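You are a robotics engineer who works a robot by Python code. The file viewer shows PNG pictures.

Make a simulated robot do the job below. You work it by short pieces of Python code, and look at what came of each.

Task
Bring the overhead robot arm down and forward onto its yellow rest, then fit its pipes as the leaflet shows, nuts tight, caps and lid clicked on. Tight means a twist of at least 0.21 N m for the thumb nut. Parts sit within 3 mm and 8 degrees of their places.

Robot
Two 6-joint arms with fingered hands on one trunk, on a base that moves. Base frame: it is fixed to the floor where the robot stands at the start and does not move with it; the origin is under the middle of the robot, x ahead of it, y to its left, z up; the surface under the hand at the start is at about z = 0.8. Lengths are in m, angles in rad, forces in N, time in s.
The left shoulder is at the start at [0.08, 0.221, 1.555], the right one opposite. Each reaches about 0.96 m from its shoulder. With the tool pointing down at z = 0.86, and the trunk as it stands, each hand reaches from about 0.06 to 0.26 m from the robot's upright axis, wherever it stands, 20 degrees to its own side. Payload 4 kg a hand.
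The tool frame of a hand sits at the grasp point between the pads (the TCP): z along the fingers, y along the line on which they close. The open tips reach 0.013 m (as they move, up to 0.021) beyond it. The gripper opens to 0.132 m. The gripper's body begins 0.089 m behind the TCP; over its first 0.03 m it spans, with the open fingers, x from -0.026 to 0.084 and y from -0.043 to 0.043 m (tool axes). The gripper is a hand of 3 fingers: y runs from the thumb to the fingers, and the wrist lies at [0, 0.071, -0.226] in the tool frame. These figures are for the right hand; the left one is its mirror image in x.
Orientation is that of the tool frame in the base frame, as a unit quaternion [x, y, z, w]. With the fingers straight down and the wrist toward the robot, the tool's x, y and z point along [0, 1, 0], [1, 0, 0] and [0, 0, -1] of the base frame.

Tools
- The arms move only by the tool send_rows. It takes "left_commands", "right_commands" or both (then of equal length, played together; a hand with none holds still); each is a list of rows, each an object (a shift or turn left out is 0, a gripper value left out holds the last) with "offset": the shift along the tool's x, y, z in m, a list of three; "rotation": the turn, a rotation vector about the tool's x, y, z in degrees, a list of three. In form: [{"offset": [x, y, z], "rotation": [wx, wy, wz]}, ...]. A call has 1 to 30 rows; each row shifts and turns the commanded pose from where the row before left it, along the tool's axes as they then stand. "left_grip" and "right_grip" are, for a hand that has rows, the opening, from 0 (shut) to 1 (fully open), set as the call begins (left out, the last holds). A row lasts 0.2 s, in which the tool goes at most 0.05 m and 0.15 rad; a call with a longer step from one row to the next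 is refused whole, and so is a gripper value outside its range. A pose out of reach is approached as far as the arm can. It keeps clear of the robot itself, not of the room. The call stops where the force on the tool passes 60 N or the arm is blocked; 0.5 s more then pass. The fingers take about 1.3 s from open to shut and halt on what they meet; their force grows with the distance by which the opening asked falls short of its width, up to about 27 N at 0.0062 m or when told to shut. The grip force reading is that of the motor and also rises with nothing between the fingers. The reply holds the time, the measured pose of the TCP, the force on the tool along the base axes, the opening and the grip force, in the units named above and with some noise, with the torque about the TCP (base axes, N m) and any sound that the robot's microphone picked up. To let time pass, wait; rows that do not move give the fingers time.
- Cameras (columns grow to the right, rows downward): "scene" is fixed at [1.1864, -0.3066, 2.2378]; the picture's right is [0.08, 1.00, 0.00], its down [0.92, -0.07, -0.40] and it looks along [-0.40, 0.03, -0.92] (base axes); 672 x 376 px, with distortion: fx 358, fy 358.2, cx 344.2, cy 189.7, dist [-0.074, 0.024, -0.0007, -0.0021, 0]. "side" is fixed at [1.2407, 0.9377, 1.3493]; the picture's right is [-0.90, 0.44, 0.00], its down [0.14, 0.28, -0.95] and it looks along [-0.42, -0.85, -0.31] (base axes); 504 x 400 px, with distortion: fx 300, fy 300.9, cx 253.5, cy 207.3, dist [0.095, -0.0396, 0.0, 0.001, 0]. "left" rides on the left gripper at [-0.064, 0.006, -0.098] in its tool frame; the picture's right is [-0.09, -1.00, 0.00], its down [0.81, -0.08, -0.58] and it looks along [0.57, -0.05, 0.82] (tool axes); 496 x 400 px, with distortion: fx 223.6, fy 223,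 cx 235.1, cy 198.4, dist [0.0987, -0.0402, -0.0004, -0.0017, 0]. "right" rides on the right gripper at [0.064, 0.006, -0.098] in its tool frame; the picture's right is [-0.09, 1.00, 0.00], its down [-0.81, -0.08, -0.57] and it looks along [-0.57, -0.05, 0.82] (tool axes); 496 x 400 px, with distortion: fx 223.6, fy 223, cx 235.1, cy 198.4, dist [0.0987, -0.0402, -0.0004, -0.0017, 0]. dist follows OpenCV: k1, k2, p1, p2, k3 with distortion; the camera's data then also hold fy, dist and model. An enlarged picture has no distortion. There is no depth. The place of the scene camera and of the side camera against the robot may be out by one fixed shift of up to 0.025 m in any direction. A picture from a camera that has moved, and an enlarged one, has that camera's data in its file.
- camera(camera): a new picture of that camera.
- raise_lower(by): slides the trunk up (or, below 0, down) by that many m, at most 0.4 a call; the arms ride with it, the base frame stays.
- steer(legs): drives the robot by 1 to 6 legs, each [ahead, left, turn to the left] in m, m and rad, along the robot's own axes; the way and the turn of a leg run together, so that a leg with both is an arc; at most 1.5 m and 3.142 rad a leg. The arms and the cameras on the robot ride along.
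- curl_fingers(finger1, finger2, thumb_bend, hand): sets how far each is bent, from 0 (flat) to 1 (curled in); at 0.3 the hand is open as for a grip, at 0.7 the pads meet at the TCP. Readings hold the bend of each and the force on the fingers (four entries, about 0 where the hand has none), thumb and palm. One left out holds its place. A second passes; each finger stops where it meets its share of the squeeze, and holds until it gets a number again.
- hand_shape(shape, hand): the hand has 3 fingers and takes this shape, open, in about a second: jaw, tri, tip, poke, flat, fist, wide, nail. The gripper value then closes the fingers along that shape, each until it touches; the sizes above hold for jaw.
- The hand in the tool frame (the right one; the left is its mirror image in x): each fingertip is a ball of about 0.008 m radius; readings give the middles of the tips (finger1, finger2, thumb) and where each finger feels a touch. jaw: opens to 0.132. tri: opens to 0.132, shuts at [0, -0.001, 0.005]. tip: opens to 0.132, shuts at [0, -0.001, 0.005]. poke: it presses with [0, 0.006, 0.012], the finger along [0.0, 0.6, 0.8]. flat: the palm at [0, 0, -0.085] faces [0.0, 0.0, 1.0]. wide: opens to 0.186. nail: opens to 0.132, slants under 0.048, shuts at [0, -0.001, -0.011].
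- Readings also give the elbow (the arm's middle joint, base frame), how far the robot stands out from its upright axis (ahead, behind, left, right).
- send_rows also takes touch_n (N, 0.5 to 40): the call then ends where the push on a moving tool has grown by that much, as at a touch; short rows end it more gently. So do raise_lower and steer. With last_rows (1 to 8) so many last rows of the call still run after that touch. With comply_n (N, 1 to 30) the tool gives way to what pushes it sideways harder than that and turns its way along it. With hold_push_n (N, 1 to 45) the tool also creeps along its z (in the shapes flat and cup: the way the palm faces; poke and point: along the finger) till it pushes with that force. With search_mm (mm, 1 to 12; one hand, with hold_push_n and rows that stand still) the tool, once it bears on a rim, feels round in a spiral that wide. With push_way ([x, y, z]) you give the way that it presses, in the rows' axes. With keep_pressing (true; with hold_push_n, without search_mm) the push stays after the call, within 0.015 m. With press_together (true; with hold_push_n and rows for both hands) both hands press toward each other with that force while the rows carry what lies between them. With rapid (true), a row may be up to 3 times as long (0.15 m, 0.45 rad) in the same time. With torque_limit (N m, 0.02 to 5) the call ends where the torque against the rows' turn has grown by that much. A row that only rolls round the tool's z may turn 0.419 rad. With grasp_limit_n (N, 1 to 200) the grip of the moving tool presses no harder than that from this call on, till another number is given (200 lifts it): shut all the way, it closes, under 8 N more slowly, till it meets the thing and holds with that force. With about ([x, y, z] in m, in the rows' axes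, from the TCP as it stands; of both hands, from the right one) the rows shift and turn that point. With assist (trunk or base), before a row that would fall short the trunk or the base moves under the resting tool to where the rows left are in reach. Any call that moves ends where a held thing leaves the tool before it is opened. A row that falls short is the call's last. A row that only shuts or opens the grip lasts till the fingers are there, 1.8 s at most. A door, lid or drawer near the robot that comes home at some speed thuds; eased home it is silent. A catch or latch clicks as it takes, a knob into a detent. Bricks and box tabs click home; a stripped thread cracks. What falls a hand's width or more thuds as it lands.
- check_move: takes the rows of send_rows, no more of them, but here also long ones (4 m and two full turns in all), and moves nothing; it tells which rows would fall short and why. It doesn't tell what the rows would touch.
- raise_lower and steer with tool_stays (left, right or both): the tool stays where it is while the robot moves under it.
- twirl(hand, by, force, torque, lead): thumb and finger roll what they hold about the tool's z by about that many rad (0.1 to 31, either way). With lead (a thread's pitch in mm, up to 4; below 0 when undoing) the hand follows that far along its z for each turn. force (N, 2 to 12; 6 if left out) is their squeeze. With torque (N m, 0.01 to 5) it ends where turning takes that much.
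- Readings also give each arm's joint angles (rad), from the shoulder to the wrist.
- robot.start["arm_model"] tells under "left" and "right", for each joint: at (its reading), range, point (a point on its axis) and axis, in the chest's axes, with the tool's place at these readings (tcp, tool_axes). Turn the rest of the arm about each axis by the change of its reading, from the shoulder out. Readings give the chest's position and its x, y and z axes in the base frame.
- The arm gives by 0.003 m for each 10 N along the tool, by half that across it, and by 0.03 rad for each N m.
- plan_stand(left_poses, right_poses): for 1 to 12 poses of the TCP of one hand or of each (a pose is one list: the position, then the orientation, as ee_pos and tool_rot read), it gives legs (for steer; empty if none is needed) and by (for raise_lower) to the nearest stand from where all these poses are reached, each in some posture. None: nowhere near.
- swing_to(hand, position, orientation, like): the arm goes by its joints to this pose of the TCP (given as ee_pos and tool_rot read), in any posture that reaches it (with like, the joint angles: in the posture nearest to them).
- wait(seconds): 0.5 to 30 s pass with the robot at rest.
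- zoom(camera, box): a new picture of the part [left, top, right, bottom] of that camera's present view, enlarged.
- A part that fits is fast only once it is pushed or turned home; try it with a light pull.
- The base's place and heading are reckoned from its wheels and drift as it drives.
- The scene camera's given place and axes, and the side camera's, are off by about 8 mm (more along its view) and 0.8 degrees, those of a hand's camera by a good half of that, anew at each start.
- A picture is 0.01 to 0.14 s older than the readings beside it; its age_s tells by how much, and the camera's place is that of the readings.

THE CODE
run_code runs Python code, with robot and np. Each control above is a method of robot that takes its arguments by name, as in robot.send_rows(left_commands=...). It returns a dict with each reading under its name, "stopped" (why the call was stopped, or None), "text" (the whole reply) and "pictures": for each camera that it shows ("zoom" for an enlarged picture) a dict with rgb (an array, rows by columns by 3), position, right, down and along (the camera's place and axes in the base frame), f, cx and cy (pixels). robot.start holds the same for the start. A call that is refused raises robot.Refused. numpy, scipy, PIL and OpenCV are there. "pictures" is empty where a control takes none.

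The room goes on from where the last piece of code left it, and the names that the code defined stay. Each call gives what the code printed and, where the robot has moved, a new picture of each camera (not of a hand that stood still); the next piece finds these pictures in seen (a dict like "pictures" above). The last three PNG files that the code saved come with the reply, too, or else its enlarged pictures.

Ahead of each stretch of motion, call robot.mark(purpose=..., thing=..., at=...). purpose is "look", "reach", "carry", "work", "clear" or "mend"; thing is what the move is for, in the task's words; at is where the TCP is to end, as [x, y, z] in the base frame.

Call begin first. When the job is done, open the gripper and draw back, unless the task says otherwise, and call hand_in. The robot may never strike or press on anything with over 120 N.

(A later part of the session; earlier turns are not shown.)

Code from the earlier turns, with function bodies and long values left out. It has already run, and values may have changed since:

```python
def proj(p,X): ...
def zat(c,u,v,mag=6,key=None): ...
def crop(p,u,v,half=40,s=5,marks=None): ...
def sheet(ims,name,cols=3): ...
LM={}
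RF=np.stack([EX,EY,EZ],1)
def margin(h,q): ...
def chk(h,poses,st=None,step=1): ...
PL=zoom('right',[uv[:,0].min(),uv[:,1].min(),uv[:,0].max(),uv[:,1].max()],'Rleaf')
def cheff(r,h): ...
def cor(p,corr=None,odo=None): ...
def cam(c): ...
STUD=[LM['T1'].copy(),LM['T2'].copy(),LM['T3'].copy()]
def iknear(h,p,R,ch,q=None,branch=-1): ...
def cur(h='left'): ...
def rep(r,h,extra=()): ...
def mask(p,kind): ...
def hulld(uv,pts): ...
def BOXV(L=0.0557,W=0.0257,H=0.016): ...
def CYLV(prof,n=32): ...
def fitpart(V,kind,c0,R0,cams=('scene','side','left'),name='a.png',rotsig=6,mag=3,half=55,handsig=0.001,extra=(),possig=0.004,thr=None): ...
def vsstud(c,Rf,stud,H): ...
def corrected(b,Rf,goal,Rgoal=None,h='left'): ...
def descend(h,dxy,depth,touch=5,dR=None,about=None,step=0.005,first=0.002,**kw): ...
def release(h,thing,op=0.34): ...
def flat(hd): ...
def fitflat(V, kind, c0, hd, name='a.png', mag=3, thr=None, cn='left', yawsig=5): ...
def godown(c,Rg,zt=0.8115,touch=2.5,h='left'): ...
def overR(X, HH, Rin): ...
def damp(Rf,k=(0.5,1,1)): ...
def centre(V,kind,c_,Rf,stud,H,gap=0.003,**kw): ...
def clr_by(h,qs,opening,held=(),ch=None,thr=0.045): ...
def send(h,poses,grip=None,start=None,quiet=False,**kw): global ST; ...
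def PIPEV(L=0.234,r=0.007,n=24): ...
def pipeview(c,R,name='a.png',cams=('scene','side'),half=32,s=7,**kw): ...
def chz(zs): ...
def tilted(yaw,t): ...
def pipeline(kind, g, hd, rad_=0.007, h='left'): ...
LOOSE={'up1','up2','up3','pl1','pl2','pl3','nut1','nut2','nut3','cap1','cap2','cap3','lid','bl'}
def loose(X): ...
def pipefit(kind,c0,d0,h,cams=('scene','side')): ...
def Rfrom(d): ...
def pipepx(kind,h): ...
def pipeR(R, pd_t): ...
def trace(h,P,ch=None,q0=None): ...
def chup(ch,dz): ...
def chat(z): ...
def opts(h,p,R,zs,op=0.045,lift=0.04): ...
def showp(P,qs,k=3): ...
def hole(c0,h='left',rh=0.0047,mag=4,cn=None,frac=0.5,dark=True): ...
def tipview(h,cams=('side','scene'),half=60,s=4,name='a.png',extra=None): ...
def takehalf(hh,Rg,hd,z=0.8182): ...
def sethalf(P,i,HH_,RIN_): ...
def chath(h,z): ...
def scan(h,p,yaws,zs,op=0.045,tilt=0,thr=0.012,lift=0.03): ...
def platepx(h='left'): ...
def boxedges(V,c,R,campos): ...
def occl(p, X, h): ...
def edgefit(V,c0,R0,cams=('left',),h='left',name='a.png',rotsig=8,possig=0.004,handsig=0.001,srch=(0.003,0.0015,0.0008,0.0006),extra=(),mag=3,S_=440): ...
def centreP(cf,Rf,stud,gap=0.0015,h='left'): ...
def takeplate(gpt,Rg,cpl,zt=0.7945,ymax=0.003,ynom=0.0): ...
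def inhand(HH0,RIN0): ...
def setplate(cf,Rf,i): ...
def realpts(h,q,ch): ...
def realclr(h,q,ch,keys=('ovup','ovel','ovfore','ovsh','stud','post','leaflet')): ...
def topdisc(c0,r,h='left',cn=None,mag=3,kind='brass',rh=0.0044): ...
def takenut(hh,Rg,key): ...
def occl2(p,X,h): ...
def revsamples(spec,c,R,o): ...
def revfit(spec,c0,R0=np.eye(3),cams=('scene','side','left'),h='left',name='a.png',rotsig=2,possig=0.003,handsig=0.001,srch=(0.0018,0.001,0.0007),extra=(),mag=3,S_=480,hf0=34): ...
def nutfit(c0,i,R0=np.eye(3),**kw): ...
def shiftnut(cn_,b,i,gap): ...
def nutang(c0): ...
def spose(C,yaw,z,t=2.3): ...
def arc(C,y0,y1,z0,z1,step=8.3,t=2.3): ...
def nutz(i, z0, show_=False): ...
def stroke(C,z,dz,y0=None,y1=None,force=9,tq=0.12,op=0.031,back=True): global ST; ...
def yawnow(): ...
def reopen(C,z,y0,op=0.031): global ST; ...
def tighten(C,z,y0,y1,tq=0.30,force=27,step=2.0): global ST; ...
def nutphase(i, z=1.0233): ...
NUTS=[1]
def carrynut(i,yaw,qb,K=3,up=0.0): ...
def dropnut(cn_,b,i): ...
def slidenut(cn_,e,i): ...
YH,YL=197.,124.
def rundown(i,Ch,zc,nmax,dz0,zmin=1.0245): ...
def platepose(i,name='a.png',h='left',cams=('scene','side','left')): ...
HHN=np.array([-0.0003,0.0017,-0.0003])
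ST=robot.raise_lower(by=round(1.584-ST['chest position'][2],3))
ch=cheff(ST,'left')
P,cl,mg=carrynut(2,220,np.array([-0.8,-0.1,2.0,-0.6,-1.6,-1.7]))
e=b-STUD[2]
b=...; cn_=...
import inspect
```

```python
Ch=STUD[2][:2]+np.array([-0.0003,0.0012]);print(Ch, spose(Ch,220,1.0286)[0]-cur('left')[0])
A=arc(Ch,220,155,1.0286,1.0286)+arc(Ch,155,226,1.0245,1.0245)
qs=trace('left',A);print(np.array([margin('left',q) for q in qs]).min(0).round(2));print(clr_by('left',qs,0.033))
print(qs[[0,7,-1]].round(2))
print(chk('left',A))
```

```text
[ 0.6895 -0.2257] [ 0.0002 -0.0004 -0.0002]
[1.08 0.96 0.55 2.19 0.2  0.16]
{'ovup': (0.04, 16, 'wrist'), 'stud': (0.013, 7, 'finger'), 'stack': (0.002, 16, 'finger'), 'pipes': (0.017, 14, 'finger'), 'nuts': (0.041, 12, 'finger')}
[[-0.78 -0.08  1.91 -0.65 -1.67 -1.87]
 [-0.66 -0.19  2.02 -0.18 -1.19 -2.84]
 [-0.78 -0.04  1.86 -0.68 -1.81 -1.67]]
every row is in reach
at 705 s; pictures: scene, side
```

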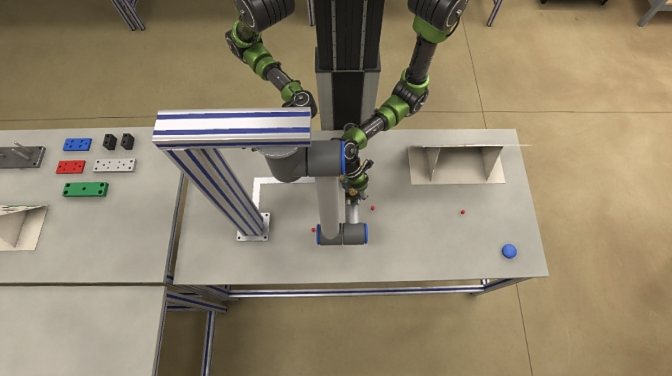

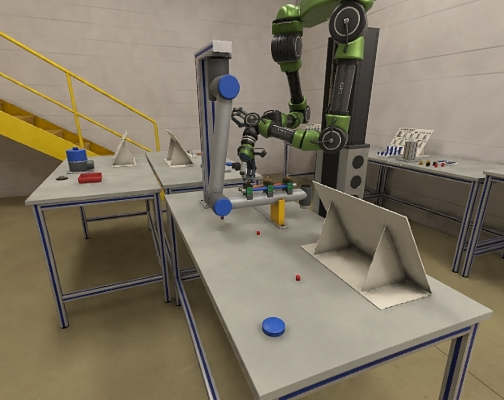

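```python
YH,YL=227.0,155.0
robot.mark(purpose='work',thing='thumb nut',at=[float(Ch[0]),float(Ch[1]),1.0245])
zc=1.0286
print('top',nutz(2,1.0285))
stroke(Ch,zc,0.00025,y0=yawnow(),back=False);zc-=0.00025
reopen(Ch,zc,YH,op=0.033)
print('top',nutz(2,zc))
zc,ok=rundown(2,Ch,zc,4,0.00025);print(zc,ok)
```

```text
top 1.0286
t707.2 err [ 0.2 -0.4 -0.2] yaw 155 z 1.0287 F [1.4, -3.5, -1.0] M [-0.05, -0.06, 0.06] w 0.0196 ff [2.4, 6.5, 0.0, 0.0, 11.1]  
t 711.0 | left [ 0.6902 -0.2248  1.0297] F [0.8, -1.5, 0.9] mean None M [0.0, 0.02, 0.01] w 0.0331 gf 0.1 | 
top 1.0283499999999999
t714.2 err [ 0.8  1.4 -0.9] yaw 154 z 1.0297 F [2.0, -1.8, -0.5] M [0.02, 0.03, 0.03] w 0.0205 ff [3.9, 6.2, 0.1, 0.1, 8.7]  
t720.8 err [-1.8 -2.4 -0.3] yaw 155 z 1.0280 F [0.9, -1.4, 0.0] M [0.02, -0.02, 0.05] w 0.0217 ff [2.8, 4.3, 0.0, 0.0, 8.7]  
t727.4 err [ 0.   0.9 -1.5] yaw 155 z 1.0279 F [3.3, -2.0, -0.6] M [0.02, -0.01, 0.03] w 0.0219 ff [3.5, 4.8, 0.0, 0.0, 8.9]  
t733.5 err [-0.4 -2.4 -1. ] yaw 155 z 1.0275 F [5.6, -1.5, 0.2] M [-0.01, -0.06, 0.05] w 0.0208 ff [2.5, 3.5, 0.0, 0.0, 11.2]  
   nut top 1.0277
1.0273499999999995 True
at 737 s; pictures: scene, left, side, 1503_zoom.png, 1510_zoom.png, 1523_zoom.png
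```

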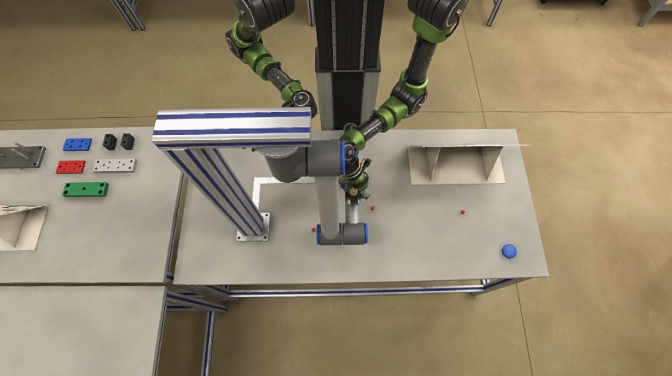

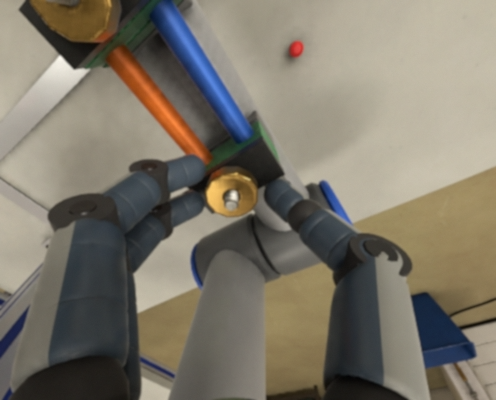

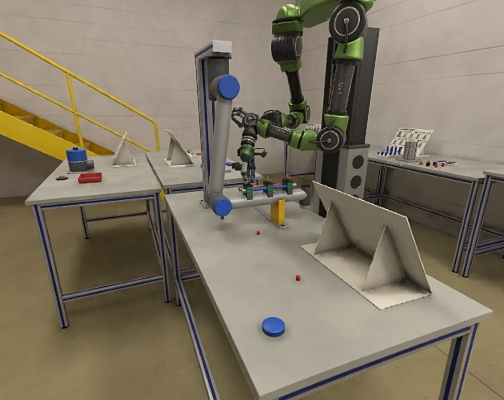

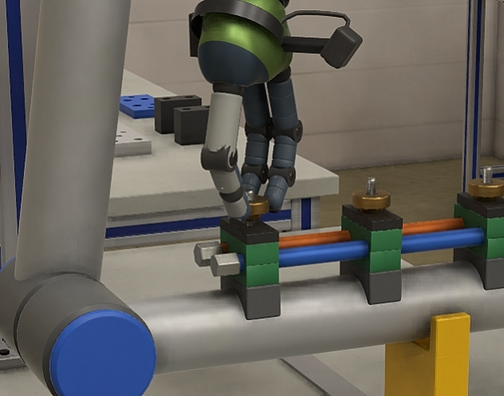

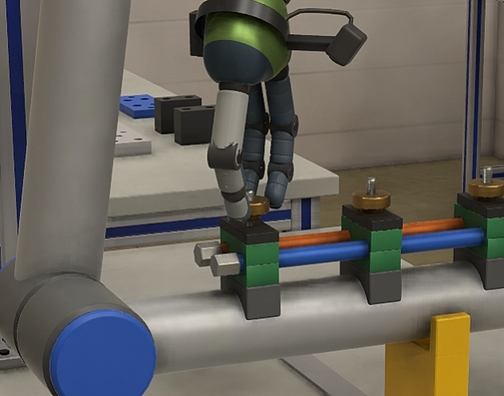

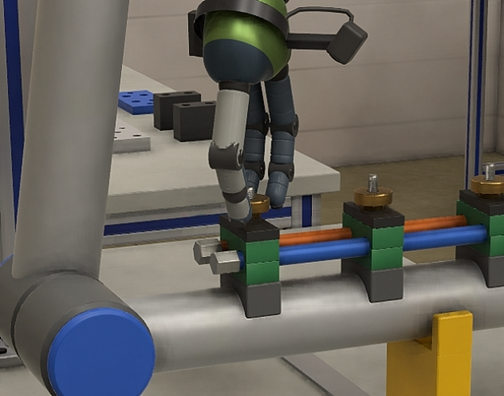

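```python
zc=1.0275
zc,ok=rundown(2,Ch,zc,12,0.00023);print(zc,ok)
```

```text
t740.0 err [ 0.5 -0.2  1.6] yaw 155 z 1.0260 F [3.3, -2.4, 1.2] M [-0.01, -0.05, 0.03] w 0.0226 ff [3.1, 4.8, 0.0, 0.0, 9.1]  
t746.1 err [ 0.7 -0.3  0.5] yaw 155 z 1.0272 F [3.2, 0.6, -0.3] M [0.0, 0.01, 0.05] w 0.0201 ff [3.6, 4.7, 0.0, 0.0, 10.9]  
t752.9 err [ 0.9 -0.5  0.7] yaw 155 z 1.0269 F [2.0, 0.0, 0.0] M [-0.02, -0.02, 0.05] w 0.022 ff [3.9, 5.1, 0.1, 0.0, 8.1]  
t758.9 err [-0.9  0.5 -1.3] yaw 155 z 1.0301 F [2.8, 0.0, 0.0] M [0.02, -0.02, 0.01] w 0.0207 ff [3.0, 4.5, 0.1, 0.1, 9.8]  
   nut top 1.0269
t765.0 err [-0.1 -1.  -0.7] yaw 155 z 1.0267 F [4.4, -1.4, 0.6] M [-0.03, -0.07, 0.02] w 0.0209 ff [2.8, 5.6, 0.0, 0.0, 11.3]  
t772.3 err [ 1.3 -0.6 -0.9] yaw 155 z 1.0283 F [3.2, -0.8, 0.4] M [0.02, -0.03, 0.04] w 0.0192 ff [3.5, 4.2, 0.1, 0.0, 10.6]  
t778.9 err [-0.4 -0.4 -0.6] yaw 155 z 1.0249 F [2.9, -1.6, -0.3] M [-0.02, -0.04, 0.03] w 0.0211 ff [3.5, 4.7, 0.1, 0.1, 8.8]  
t785.4 err [-1.4 -0.9 -0.9] yaw 155 z 1.0263 F [3.1, -0.6, -0.1] M [-0.05, -0.04, 0.02] w 0.0214 ff [3.7, 3.3, 0.0, 0.1, 9.6]  
   nut top 1.0261
t791.7 err [ 0.4 -1.2 -0.2] yaw 155 z 1.0248 F [3.8, -1.4, -0.2] M [0.01, 0.02, 0.01] w 0.0216 ff [3.7, 4.9, 0.0, 0.1, 9.3]  
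t797.8 err [-0.8 -0.9 -0.1] yaw 155 z 1.0252 F [5.7, 0.6, -0.3] M [0.01, -0.03, 0.01] w 0.0207 ff [3.0, 3.4, 0.0, 0.1, 10.1]  
t804.7 err [-0.9 -0.6  0. ] yaw 155 z 1.0254 F [3.9, -2.4, -0.6] M [0.01, 0.01, 0.04] w 0.0218 ff [2.8, 5.5, 0.0, 0.1, 9.6]  
t811.0 err [ 2.2 -0.9  0.2] yaw 155 z 1.0237 F [4.7, 1.7, 0.3] M [0.01, -0.01, 0.04] w 0.0187 ff [5.2, 6.0, 0.0, 0.0, 13.7]  
   nut top 1.0252
1.0247400000000007 True
at 815 s; pictures: scene, side, 1537_zoom.png, 1550_zoom.png, 1563_zoom.png
```

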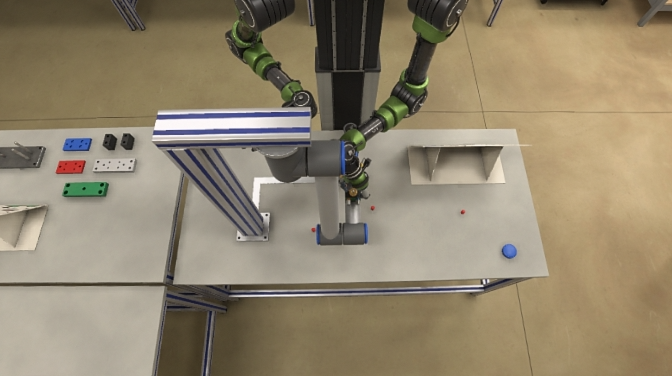

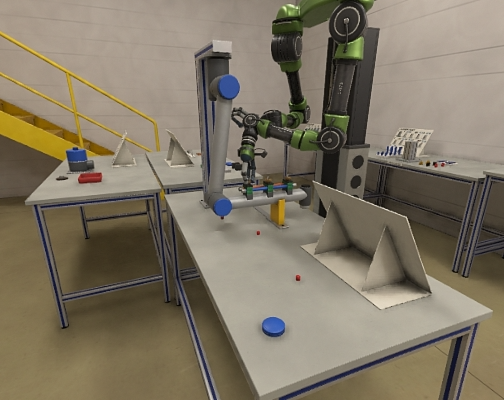

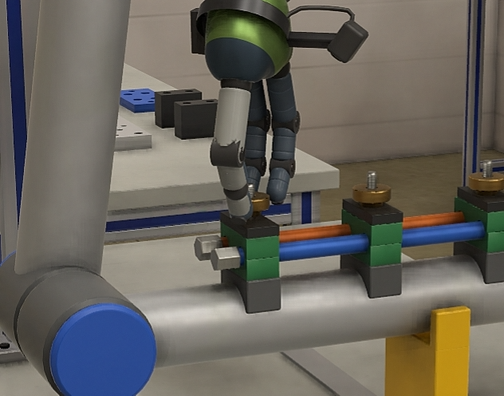

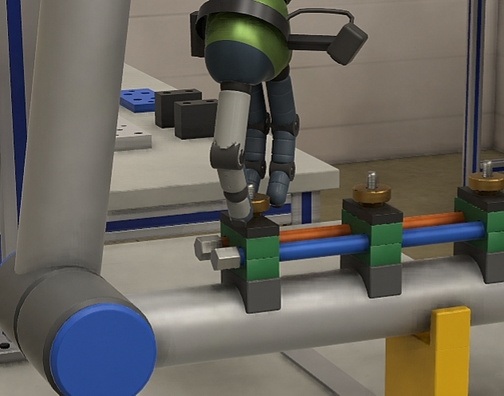

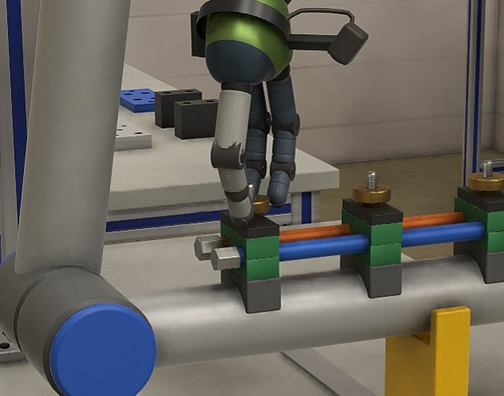

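```python
Ch=Ch+np.array([0.0006,-0.0001]);zc=1.0247
zc,ok=rundown(2,Ch,zc,14,0.0,zmin=1.0247);print(zc,ok)
```

```text
t818.7 err [ 1.9 -0.  -0.2] yaw 155 z 1.0258 F [2.2, -1.5, -0.2] M [-0.05, -0.02, -0.01] w 0.0212 ff [4.6, 7.0, 0.1, 0.0, 11.7]  
t825.1 err [ 0.1 -1.8 -0.3] yaw 155 z 1.0250 F [4.7, -2.4, -0.6] M [-0.01, -0.01, 0.08] w 0.0219 ff [3.8, 5.1, 0.1, 0.0, 13.1]  
t832.7 err [-0.1  0.2 -0.4] yaw 155 z 1.0238 F [0.9, -4.2, 0.8] M [-0.04, 0.0, 0.02] w 0.0227 ff [4.4, 6.3, 0.1, 0.0, 11.0]  
t838.8 err [ 1.8 -1.  -0.5] yaw 155 z 1.0248 F [2.9, -2.6, 0.4] M [0.02, 0.02, 0.03] w 0.0212 ff [4.1, 5.2, 0.0, 0.1, 12.6]  
   nut top 1.0238
t845.4 err [-1.7 -0.1 -0.2] yaw 155 z 1.0256 F [-0.4, -4.6, -0.3] M [0.01, 0.01, 0.1] w 0.0231 ff [4.4, 8.4, 0.0, 0.0, 9.8]  
t851.2 err [-0.6  0.9 -1.1] yaw 210 z 1.0250 F [0.7, -0.7, 0.3] M [-0.03, -0.04, 0.02] w 0.0236 ff [4.8, 6.4, 0.0, 0.0, 10.7] stopped in row 4 (left hand): the torque grew by the amount asked; the commanded pose is now the measured one 
   nut top 1.0237
1.0247 False
at 851 s; pictures: scene, left, side, 1577_zoom.png, 1583_zoom.png
```

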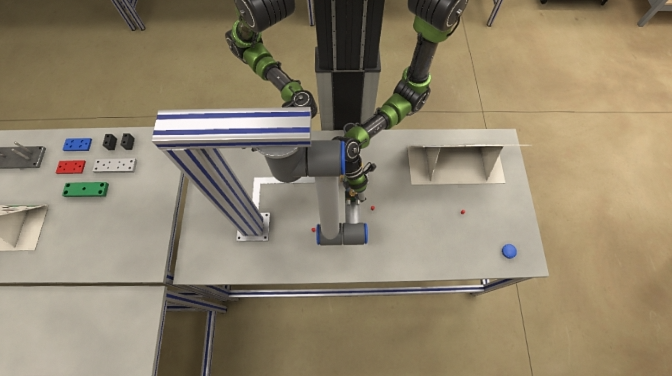

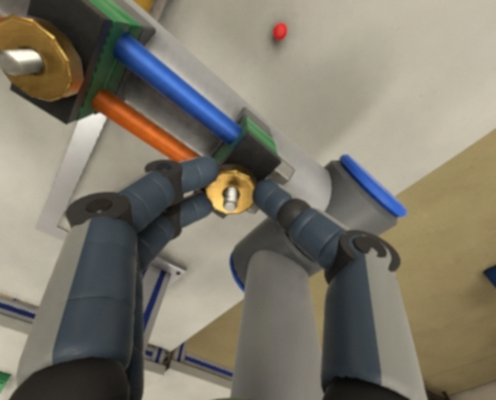

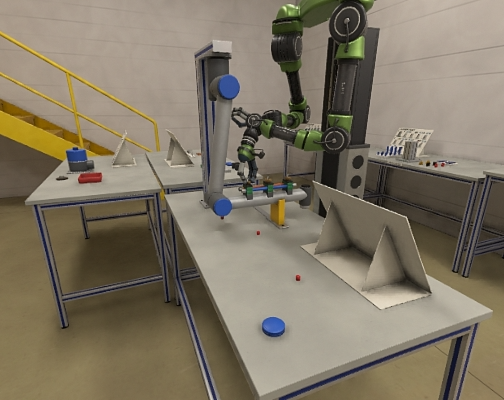

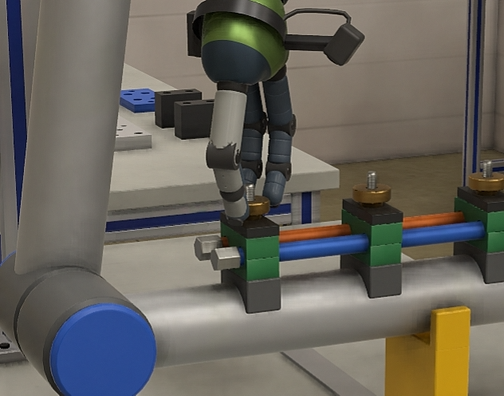

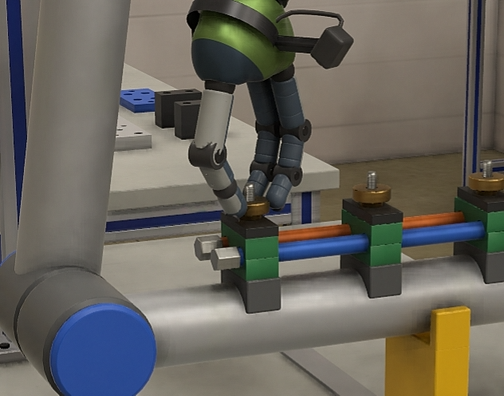

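```python
print([round(nutz(i,1.0232),4) for i in (0,1,2)],[round(nutz(i,1.0232),4) for i in (0,1,2)])
platepose(2)
print(cur('left')[0], spose(Ch,yawnow(),1.0247)[0])
```

```text
[np.float64(1.0227), np.float64(1.0235), np.float64(1.0234)] [np.float64(1.0228), np.float64(1.0234), np.float64(1.0234)]
edge fit shift [ 0.6 -0.2  0. ] rot [-0.1 -1.7 -1.2] hand off [-0.1 -0.7 -0.6] n [75, 132, 86]
plate 2 off (F) mm [ 0.6 -0.1  0. ] turn [-0.1 -1.7 -1.2]
[ 0.6905 -0.225   1.025 ] [ 0.6909 -0.2253  1.0247]
at 851 s; pictures: a.png
```

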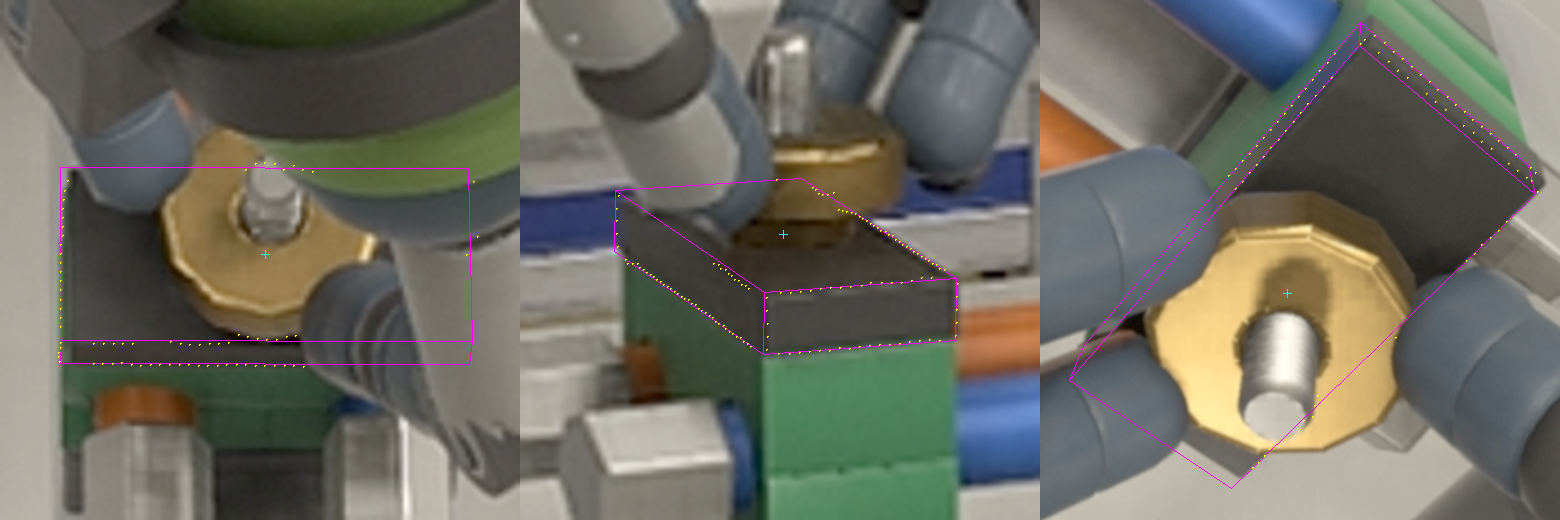

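```python
y0=yawnow();print(y0)
tighten(Ch,1.025,y0,157)
print(ST['text'][:600])
platepose(2);print(nutz(2,1.0232))
```

```text
209.53810528107837
t 859.7 | left [ 0.6917 -0.2223  1.0258] F [2.0, 2.9, -0.2] mean None M [0.02, 0.0, 0.27] w 0.0215 gf 27.2 ('finger forces', [9.6, 19.3, 0.1, 0.0, 26.2, 0.0]) ('fingertips', [[-0.0124, 0.0116, 0.0046], [0.0117, 0.019, 0.0056], [0.0003, -0.0178, 0.0038]]) | stopped in row 23 (left hand): the torque grew by the amount asked; the commanded pose is now the measured one
yaw 171.1
time: 859.7
left_ee_pos: [0.6865, -0.217, 1.0258]
left_tool_rot: [-0.65, 0.76, 0.02, -0.012]
left_contact_force: [2.0, 2.9, -0.2]
left_moment: [0.02, 0.0, 0.27]
left_width: 0.0215
left_grasp_force: 27.2
left_shape: tip
left_bend: [0.68, 0.63, 0.63]
left_finger forces: [9.6, 19.3, 0.1, 0.0, 26.2, 0.0]
left_fingertips: [[-0.0124, 0.0116, 0.0046], [0.0117, 0.019, 0.0056], [0.0003, -0.0178, 0.0038]]
left_touch: [[-0.0076, 0.0086, 0.0039], [0.0093, 0.0147, 0.0052], [0.0031, -0.0132, 0.0042]]
left_joint angles: [-0.703, -0.176, 0.0, 1.993, -0.374, -1.283, -2.529]
left_elbow: [0.3803, 0.0278, 1.2066]
edge fit shift [ 0.7  0.5 -0.3] rot [ 1.1 -1.  -2. ] hand off [-0.1  0.7 -0.2] n [89, 130, 89]
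plate 2 off (F) mm [ 0.6  0.5 -0.3] turn [ 1.1 -1.  -2. ]
1.0232
at 860 s; pictures: scene, left, side, a.png
```

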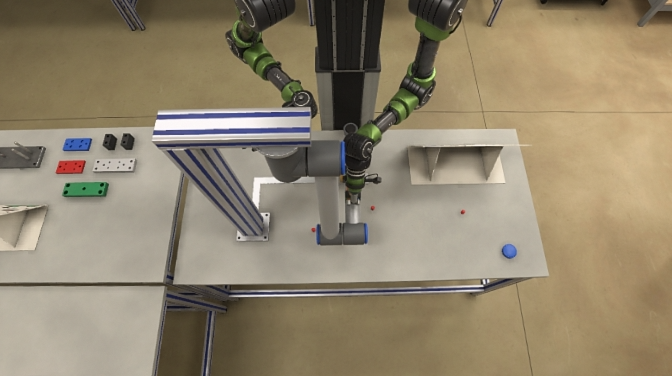

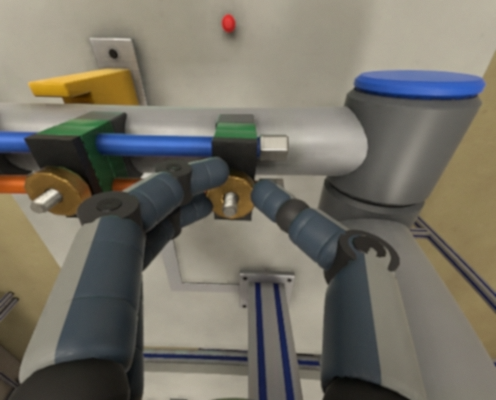

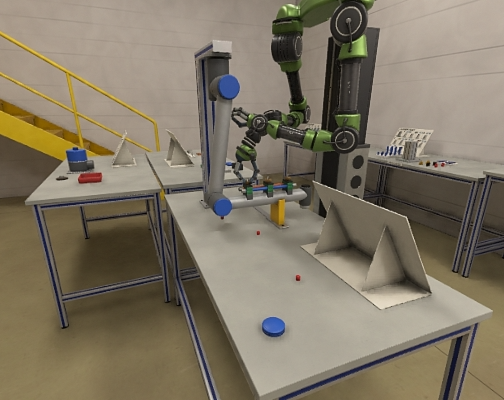

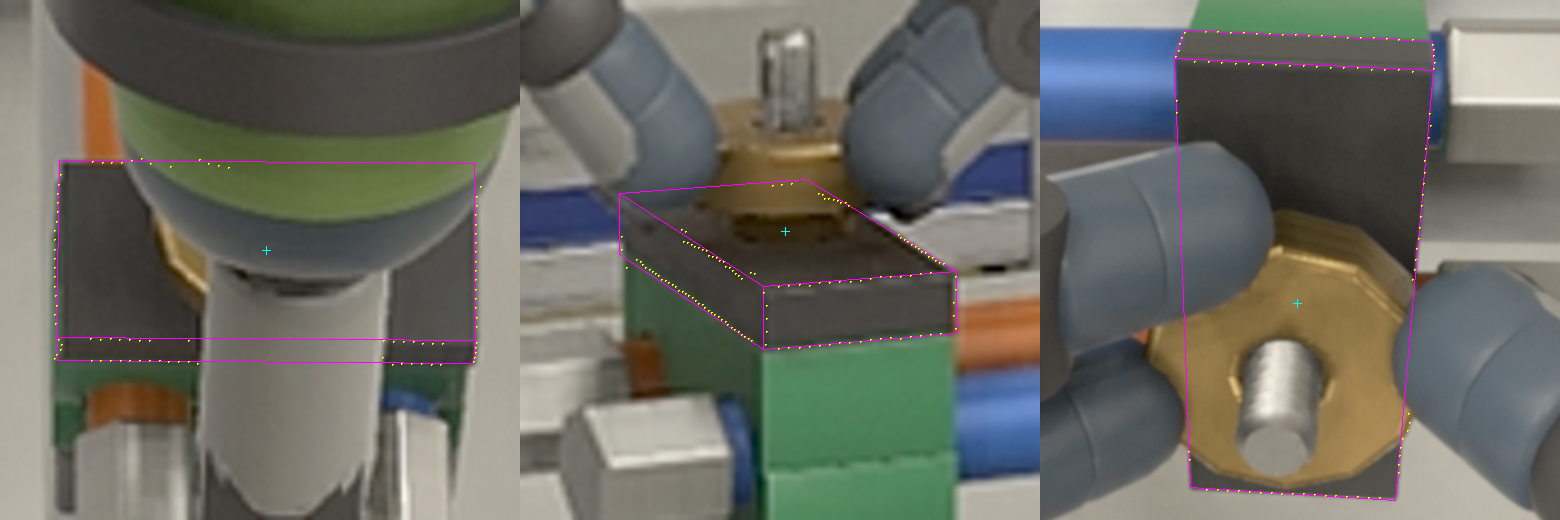

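```python
import os,glob
print(os.getcwd(),[f for f in sorted(os.listdir('.')) if not f[0].isdigit()][:60])
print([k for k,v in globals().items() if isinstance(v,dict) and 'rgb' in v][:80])
print(LM,LOOSE)
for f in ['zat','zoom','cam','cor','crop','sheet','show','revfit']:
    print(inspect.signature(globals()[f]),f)
```

```text
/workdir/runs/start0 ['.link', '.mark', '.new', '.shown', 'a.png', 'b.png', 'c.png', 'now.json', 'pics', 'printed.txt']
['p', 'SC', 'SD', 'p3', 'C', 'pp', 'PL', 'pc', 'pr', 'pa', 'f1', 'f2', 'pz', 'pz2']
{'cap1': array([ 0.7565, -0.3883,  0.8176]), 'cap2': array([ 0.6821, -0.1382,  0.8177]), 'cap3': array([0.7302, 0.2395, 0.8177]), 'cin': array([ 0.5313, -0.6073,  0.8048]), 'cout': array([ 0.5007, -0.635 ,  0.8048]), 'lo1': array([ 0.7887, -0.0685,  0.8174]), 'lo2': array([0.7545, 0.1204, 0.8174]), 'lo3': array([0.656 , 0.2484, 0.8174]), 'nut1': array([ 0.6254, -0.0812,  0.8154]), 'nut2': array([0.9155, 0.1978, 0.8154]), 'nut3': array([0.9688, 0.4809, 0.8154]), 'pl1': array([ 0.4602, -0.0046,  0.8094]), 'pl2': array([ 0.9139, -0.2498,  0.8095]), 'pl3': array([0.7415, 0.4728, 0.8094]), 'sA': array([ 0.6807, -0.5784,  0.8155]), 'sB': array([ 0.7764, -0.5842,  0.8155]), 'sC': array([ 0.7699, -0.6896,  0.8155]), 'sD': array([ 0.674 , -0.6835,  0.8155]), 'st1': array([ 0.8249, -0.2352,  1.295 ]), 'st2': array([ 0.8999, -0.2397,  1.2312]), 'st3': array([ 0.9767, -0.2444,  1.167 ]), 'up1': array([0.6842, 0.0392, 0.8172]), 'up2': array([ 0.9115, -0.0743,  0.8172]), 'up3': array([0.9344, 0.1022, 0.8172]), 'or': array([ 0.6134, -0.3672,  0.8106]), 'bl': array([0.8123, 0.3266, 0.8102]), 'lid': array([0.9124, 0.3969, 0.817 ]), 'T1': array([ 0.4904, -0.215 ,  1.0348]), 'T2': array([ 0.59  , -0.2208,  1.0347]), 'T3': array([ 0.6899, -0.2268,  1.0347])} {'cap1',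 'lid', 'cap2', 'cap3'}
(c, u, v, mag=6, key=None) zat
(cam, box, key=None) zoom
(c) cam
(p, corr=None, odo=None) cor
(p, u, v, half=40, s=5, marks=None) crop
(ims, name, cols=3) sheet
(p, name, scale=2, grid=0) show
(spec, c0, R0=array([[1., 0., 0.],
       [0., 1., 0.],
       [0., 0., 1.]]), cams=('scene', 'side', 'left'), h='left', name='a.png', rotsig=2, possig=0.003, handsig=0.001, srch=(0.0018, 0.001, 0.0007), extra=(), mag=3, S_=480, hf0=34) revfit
at 860 s; pictures: none, as the robot has not moved
```

```python
from PIL import Image
for k in ['PL','pc','pr','pa','f1','f2','pz','pz2','p3','pp']:print(k,globals()[k]['rgb'].shape,np.round(globals()[k]['position'],2))
ims=[Image.fromarray(globals()[k]['rgb']).resize((496,400)) for k in ['PL','pc','pr','pa','f1','f2','pz','pz2']]
W=Image.new('RGB',(496*4,800))
for i,m in enumerate(ims):W.paste(m,(496*(i%4),400*(i//4)))
W.save('a.png')
fs=sorted(os.listdir('pics'));print(len(fs),fs[:60])
```

```text
PL (394, 496, 3) [ 0.19 -0.02  1.11]
pc (394, 496, 3) [0.41 0.03 0.92]
pr (400, 496, 3) [ 0.58 -0.46  1.21]
pa (394, 496, 3) [ 0.64 -0.36  0.9 ]
f1 (400, 496, 3) [ 0.64 -0.36  0.92]
f2 (400, 496, 3) [ 0.64 -0.36  0.92]
pz (396, 504, 3) [1.24 0.94 1.35]
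pz2 (396, 504, 3) [1.24 0.94 1.35]
p3 (396, 504, 3) [1.24 0.94 1.35]
pp (394, 496, 3) [0.4  0.03 0.92]
3324 ['000_left.json', '000_left.png', '000_right.json', '000_right.png', '000_scene.json', '000_scene.png', '000_side.json', '000_side.png', '001_left.json', '001_left.png', '001_right.json', '001_right.png', '001_scene.json', '001_scene.png', '001_side.json', '001_side.png', '002_zoom.json', '002_zoom.png', '003_zoom.json', '003_zoom.png', '004_zoom.json', '004_zoom.png', '005_zoom.json', '005_zoom.png', '006_zoom.json', '006_zoom.png', '007_zoom.json', '007_zoom.png', '008_zoom.json', '008_zoom.png', '009_zoom.json', '009_zoom.png', '010_zoom.json', '010_zoom.png', '011_zoom.json', '011_zoom.png', '012_zoom.json', '012_zoom.png', '013_zoom.json', '013_zoom.png', '014_zoom.json', '014_zoom.png', '015_zoom.json', '015_zoom.png', '016_zoom.json', '016_zoom.png', '017_zoom.json', '017_zoom.png', '018_zoom.json', '018_zoom.png', '019_zoom.json', '019_zoom.png', '020_zoom.json', '020_zoom.png', '021_zoom.json', '021_zoom.png', '022_zoom.json', '022_zoom.png', '023_zoom.json', '023_zoom.png']
at 860 s; pictures: a.png
```

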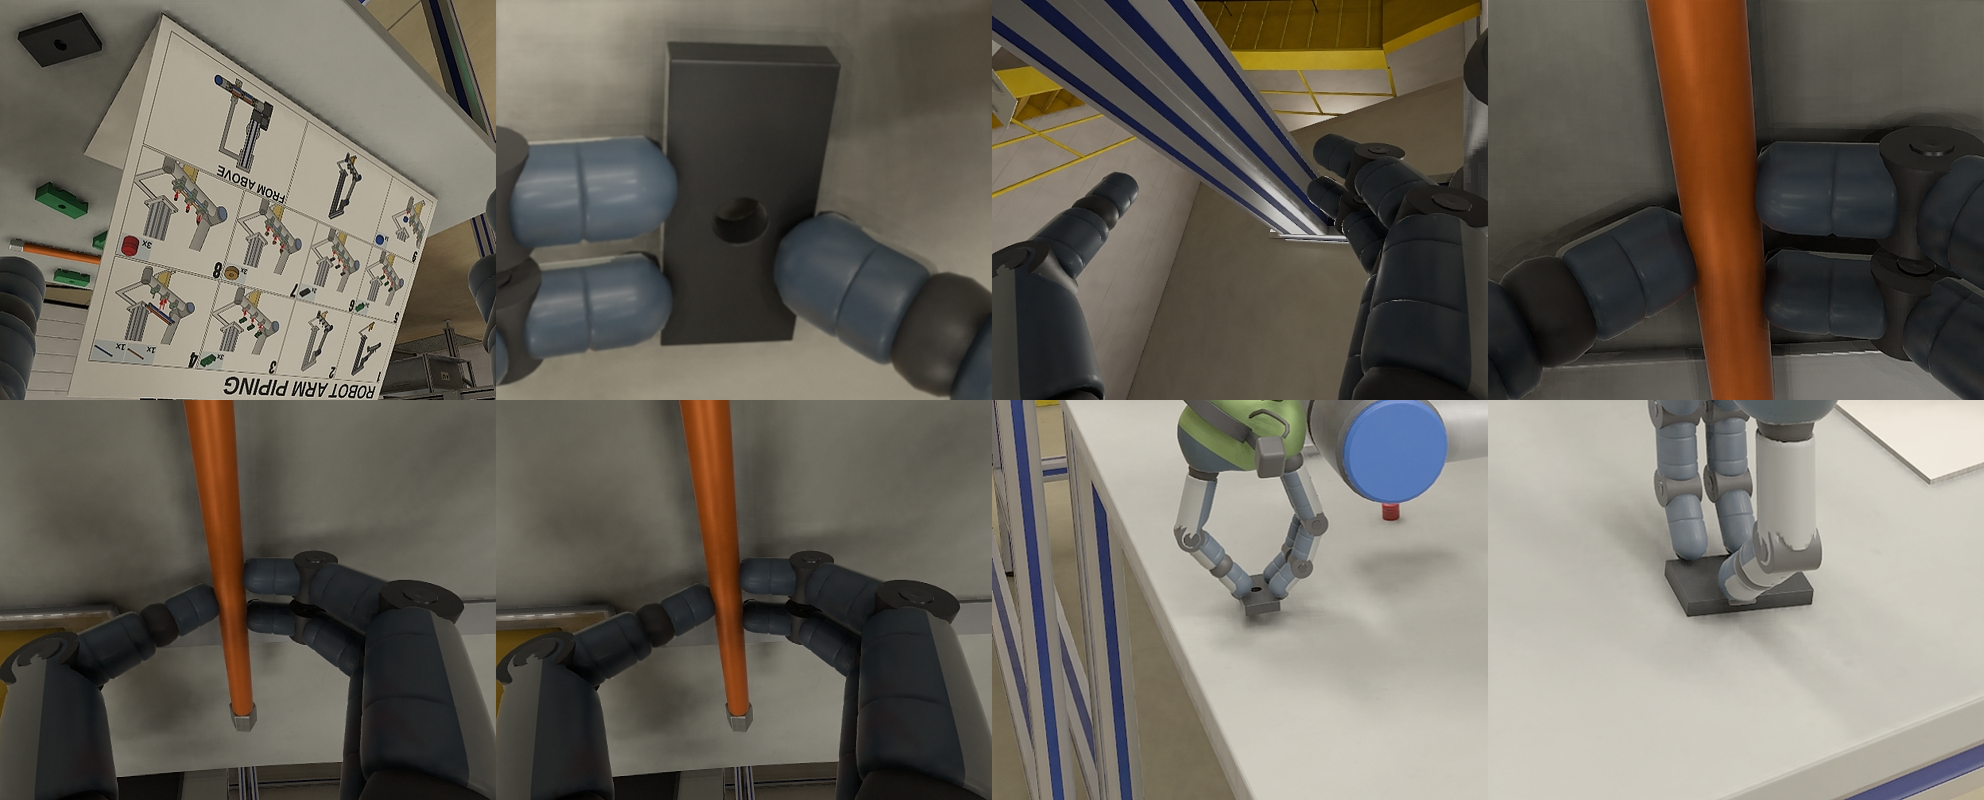

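```python
import json
L=[]
for f in fs:
    if f.endswith('zoom.json'):
        try:
            d=json.load(open('pics/'+f));pos=d.get('position')
            if pos is not None and np.linalg.norm(np.array(pos)-PL['position'])<0.06:L.append(f[:-5])
        except Exception as e:pass
print(L)
ims=[Image.open('pics/'+k+'.png').rotate(180).resize((496,394)) for k in L[:12]]
W=Image.new('RGB',(496*4,394*3))
for i,m in enumerate(ims):W.paste(m,(496*(i%4),394*(i//4)))
W.save('a.png')
ims=[]
for c_,k in (('left','cap2'),('side','cap2'),('side','cap3'),('side','cap1'),('scene','cap2'),('scene','cap1')):
    C=cor(cam(c_));uv=proj(C,LM[k]-[0,0,0.008])[0];p=cor(zat(c_,*uv,6));u=proj(p,LM[k]-[0,0,0.008])[0];ims.append(crop(p,u[0],u[1],half=60,s=4))
sheet(ims,'b.png')
```

```text
['094_zoom', '096_zoom', '097_zoom', '098_zoom', '099_zoom', '100_zoom', '101_zoom', '102_zoom', '103_zoom', '104_zoom', '105_zoom', '106_zoom', '107_zoom', '108_zoom', '109_zoom', '110_zoom', '111_zoom', '112_zoom', '113_zoom', '114_zoom', '115_zoom', '116_zoom', '117_zoom', '118_zoom', '119_zoom', '120_zoom', '121_zoom', '122_zoom', '123_zoom', '124_zoom', '125_zoom', '126_zoom']
at 860 s; pictures: a.png, b.png
```

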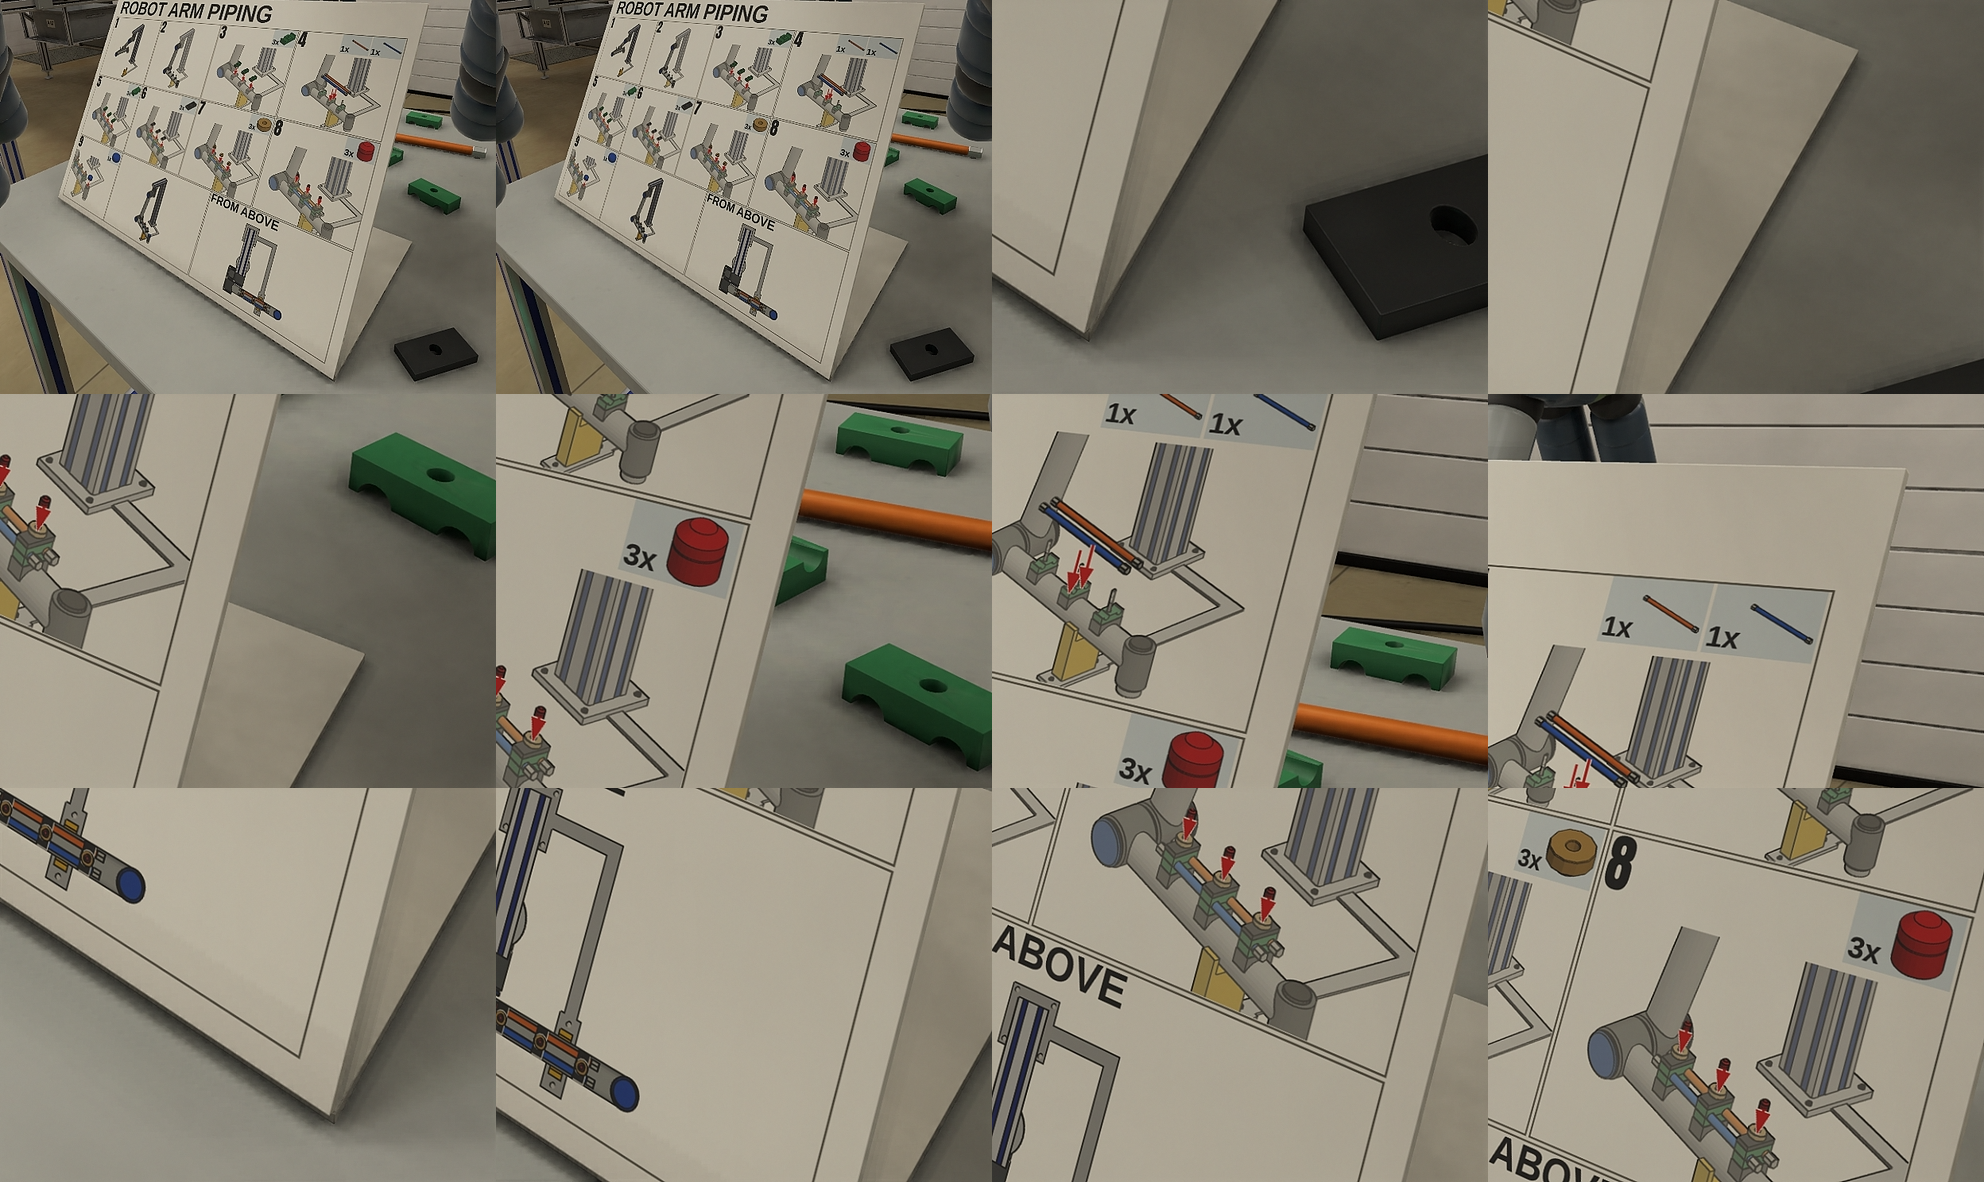

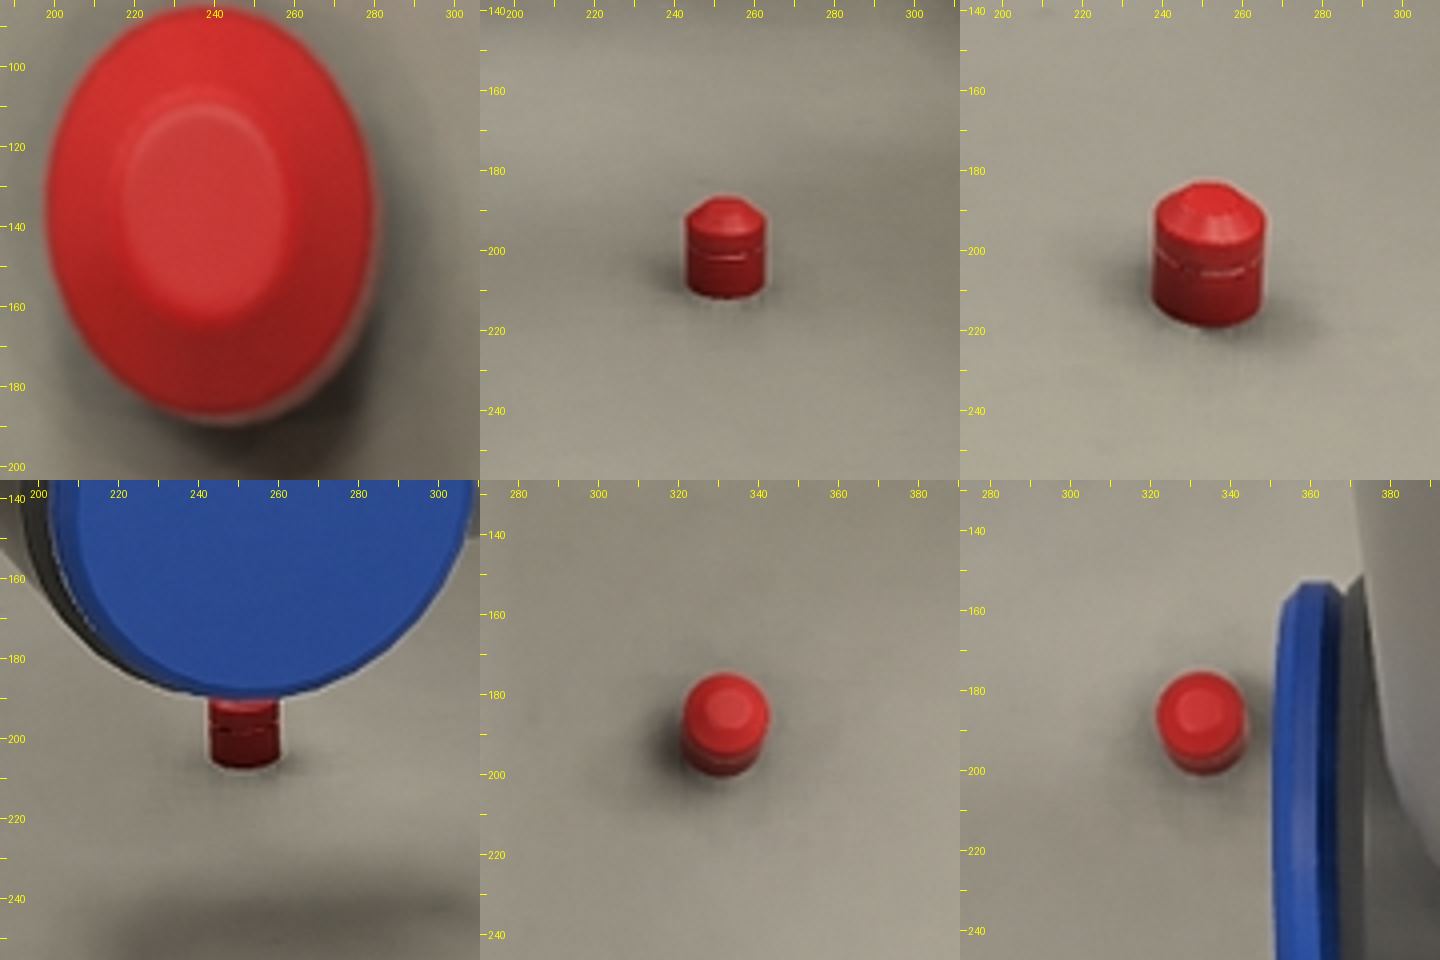

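```python
CAP=[('all',0.0037,0.0),('all',0.0075,0.003),('sil',0.0075,0.0035,0.016),('front',0.0075,0.0165)]
CAPS={}
for k in('cap1','cap2','cap3'):
    c,R=revfit(CAP,LM[k]+[0,0,0.0003],cams=('scene','side'),h=None,rotsig=0.1,possig=0.002,name={'cap1':'a.png','cap2':'b.png','cap3':'c.png'}[k],hf0=24,S_=400);CAPS[k]=c;print(k,c)
```

```text
rev fit shift [ 0.1 -0.5 -0.3] rot [0. 0.] hand off [0. 0. 0.] n [110, 104]
cap1 [ 0.7566 -0.3888  0.8177]
rev fit shift [-0.1  0.2 -0.2] rot [-0.  0.] hand off [0. 0. 0.] n [110, 109]
cap2 [ 0.6819 -0.1379  0.8177]
rev fit shift [-0.2  0.7 -0.3] rot [0. 0.] hand off [0. 0. 0.] n [110, 108]
cap3 [0.73   0.2402 0.8177]
at 860 s; pictures: a.png, b.png, c.png
```

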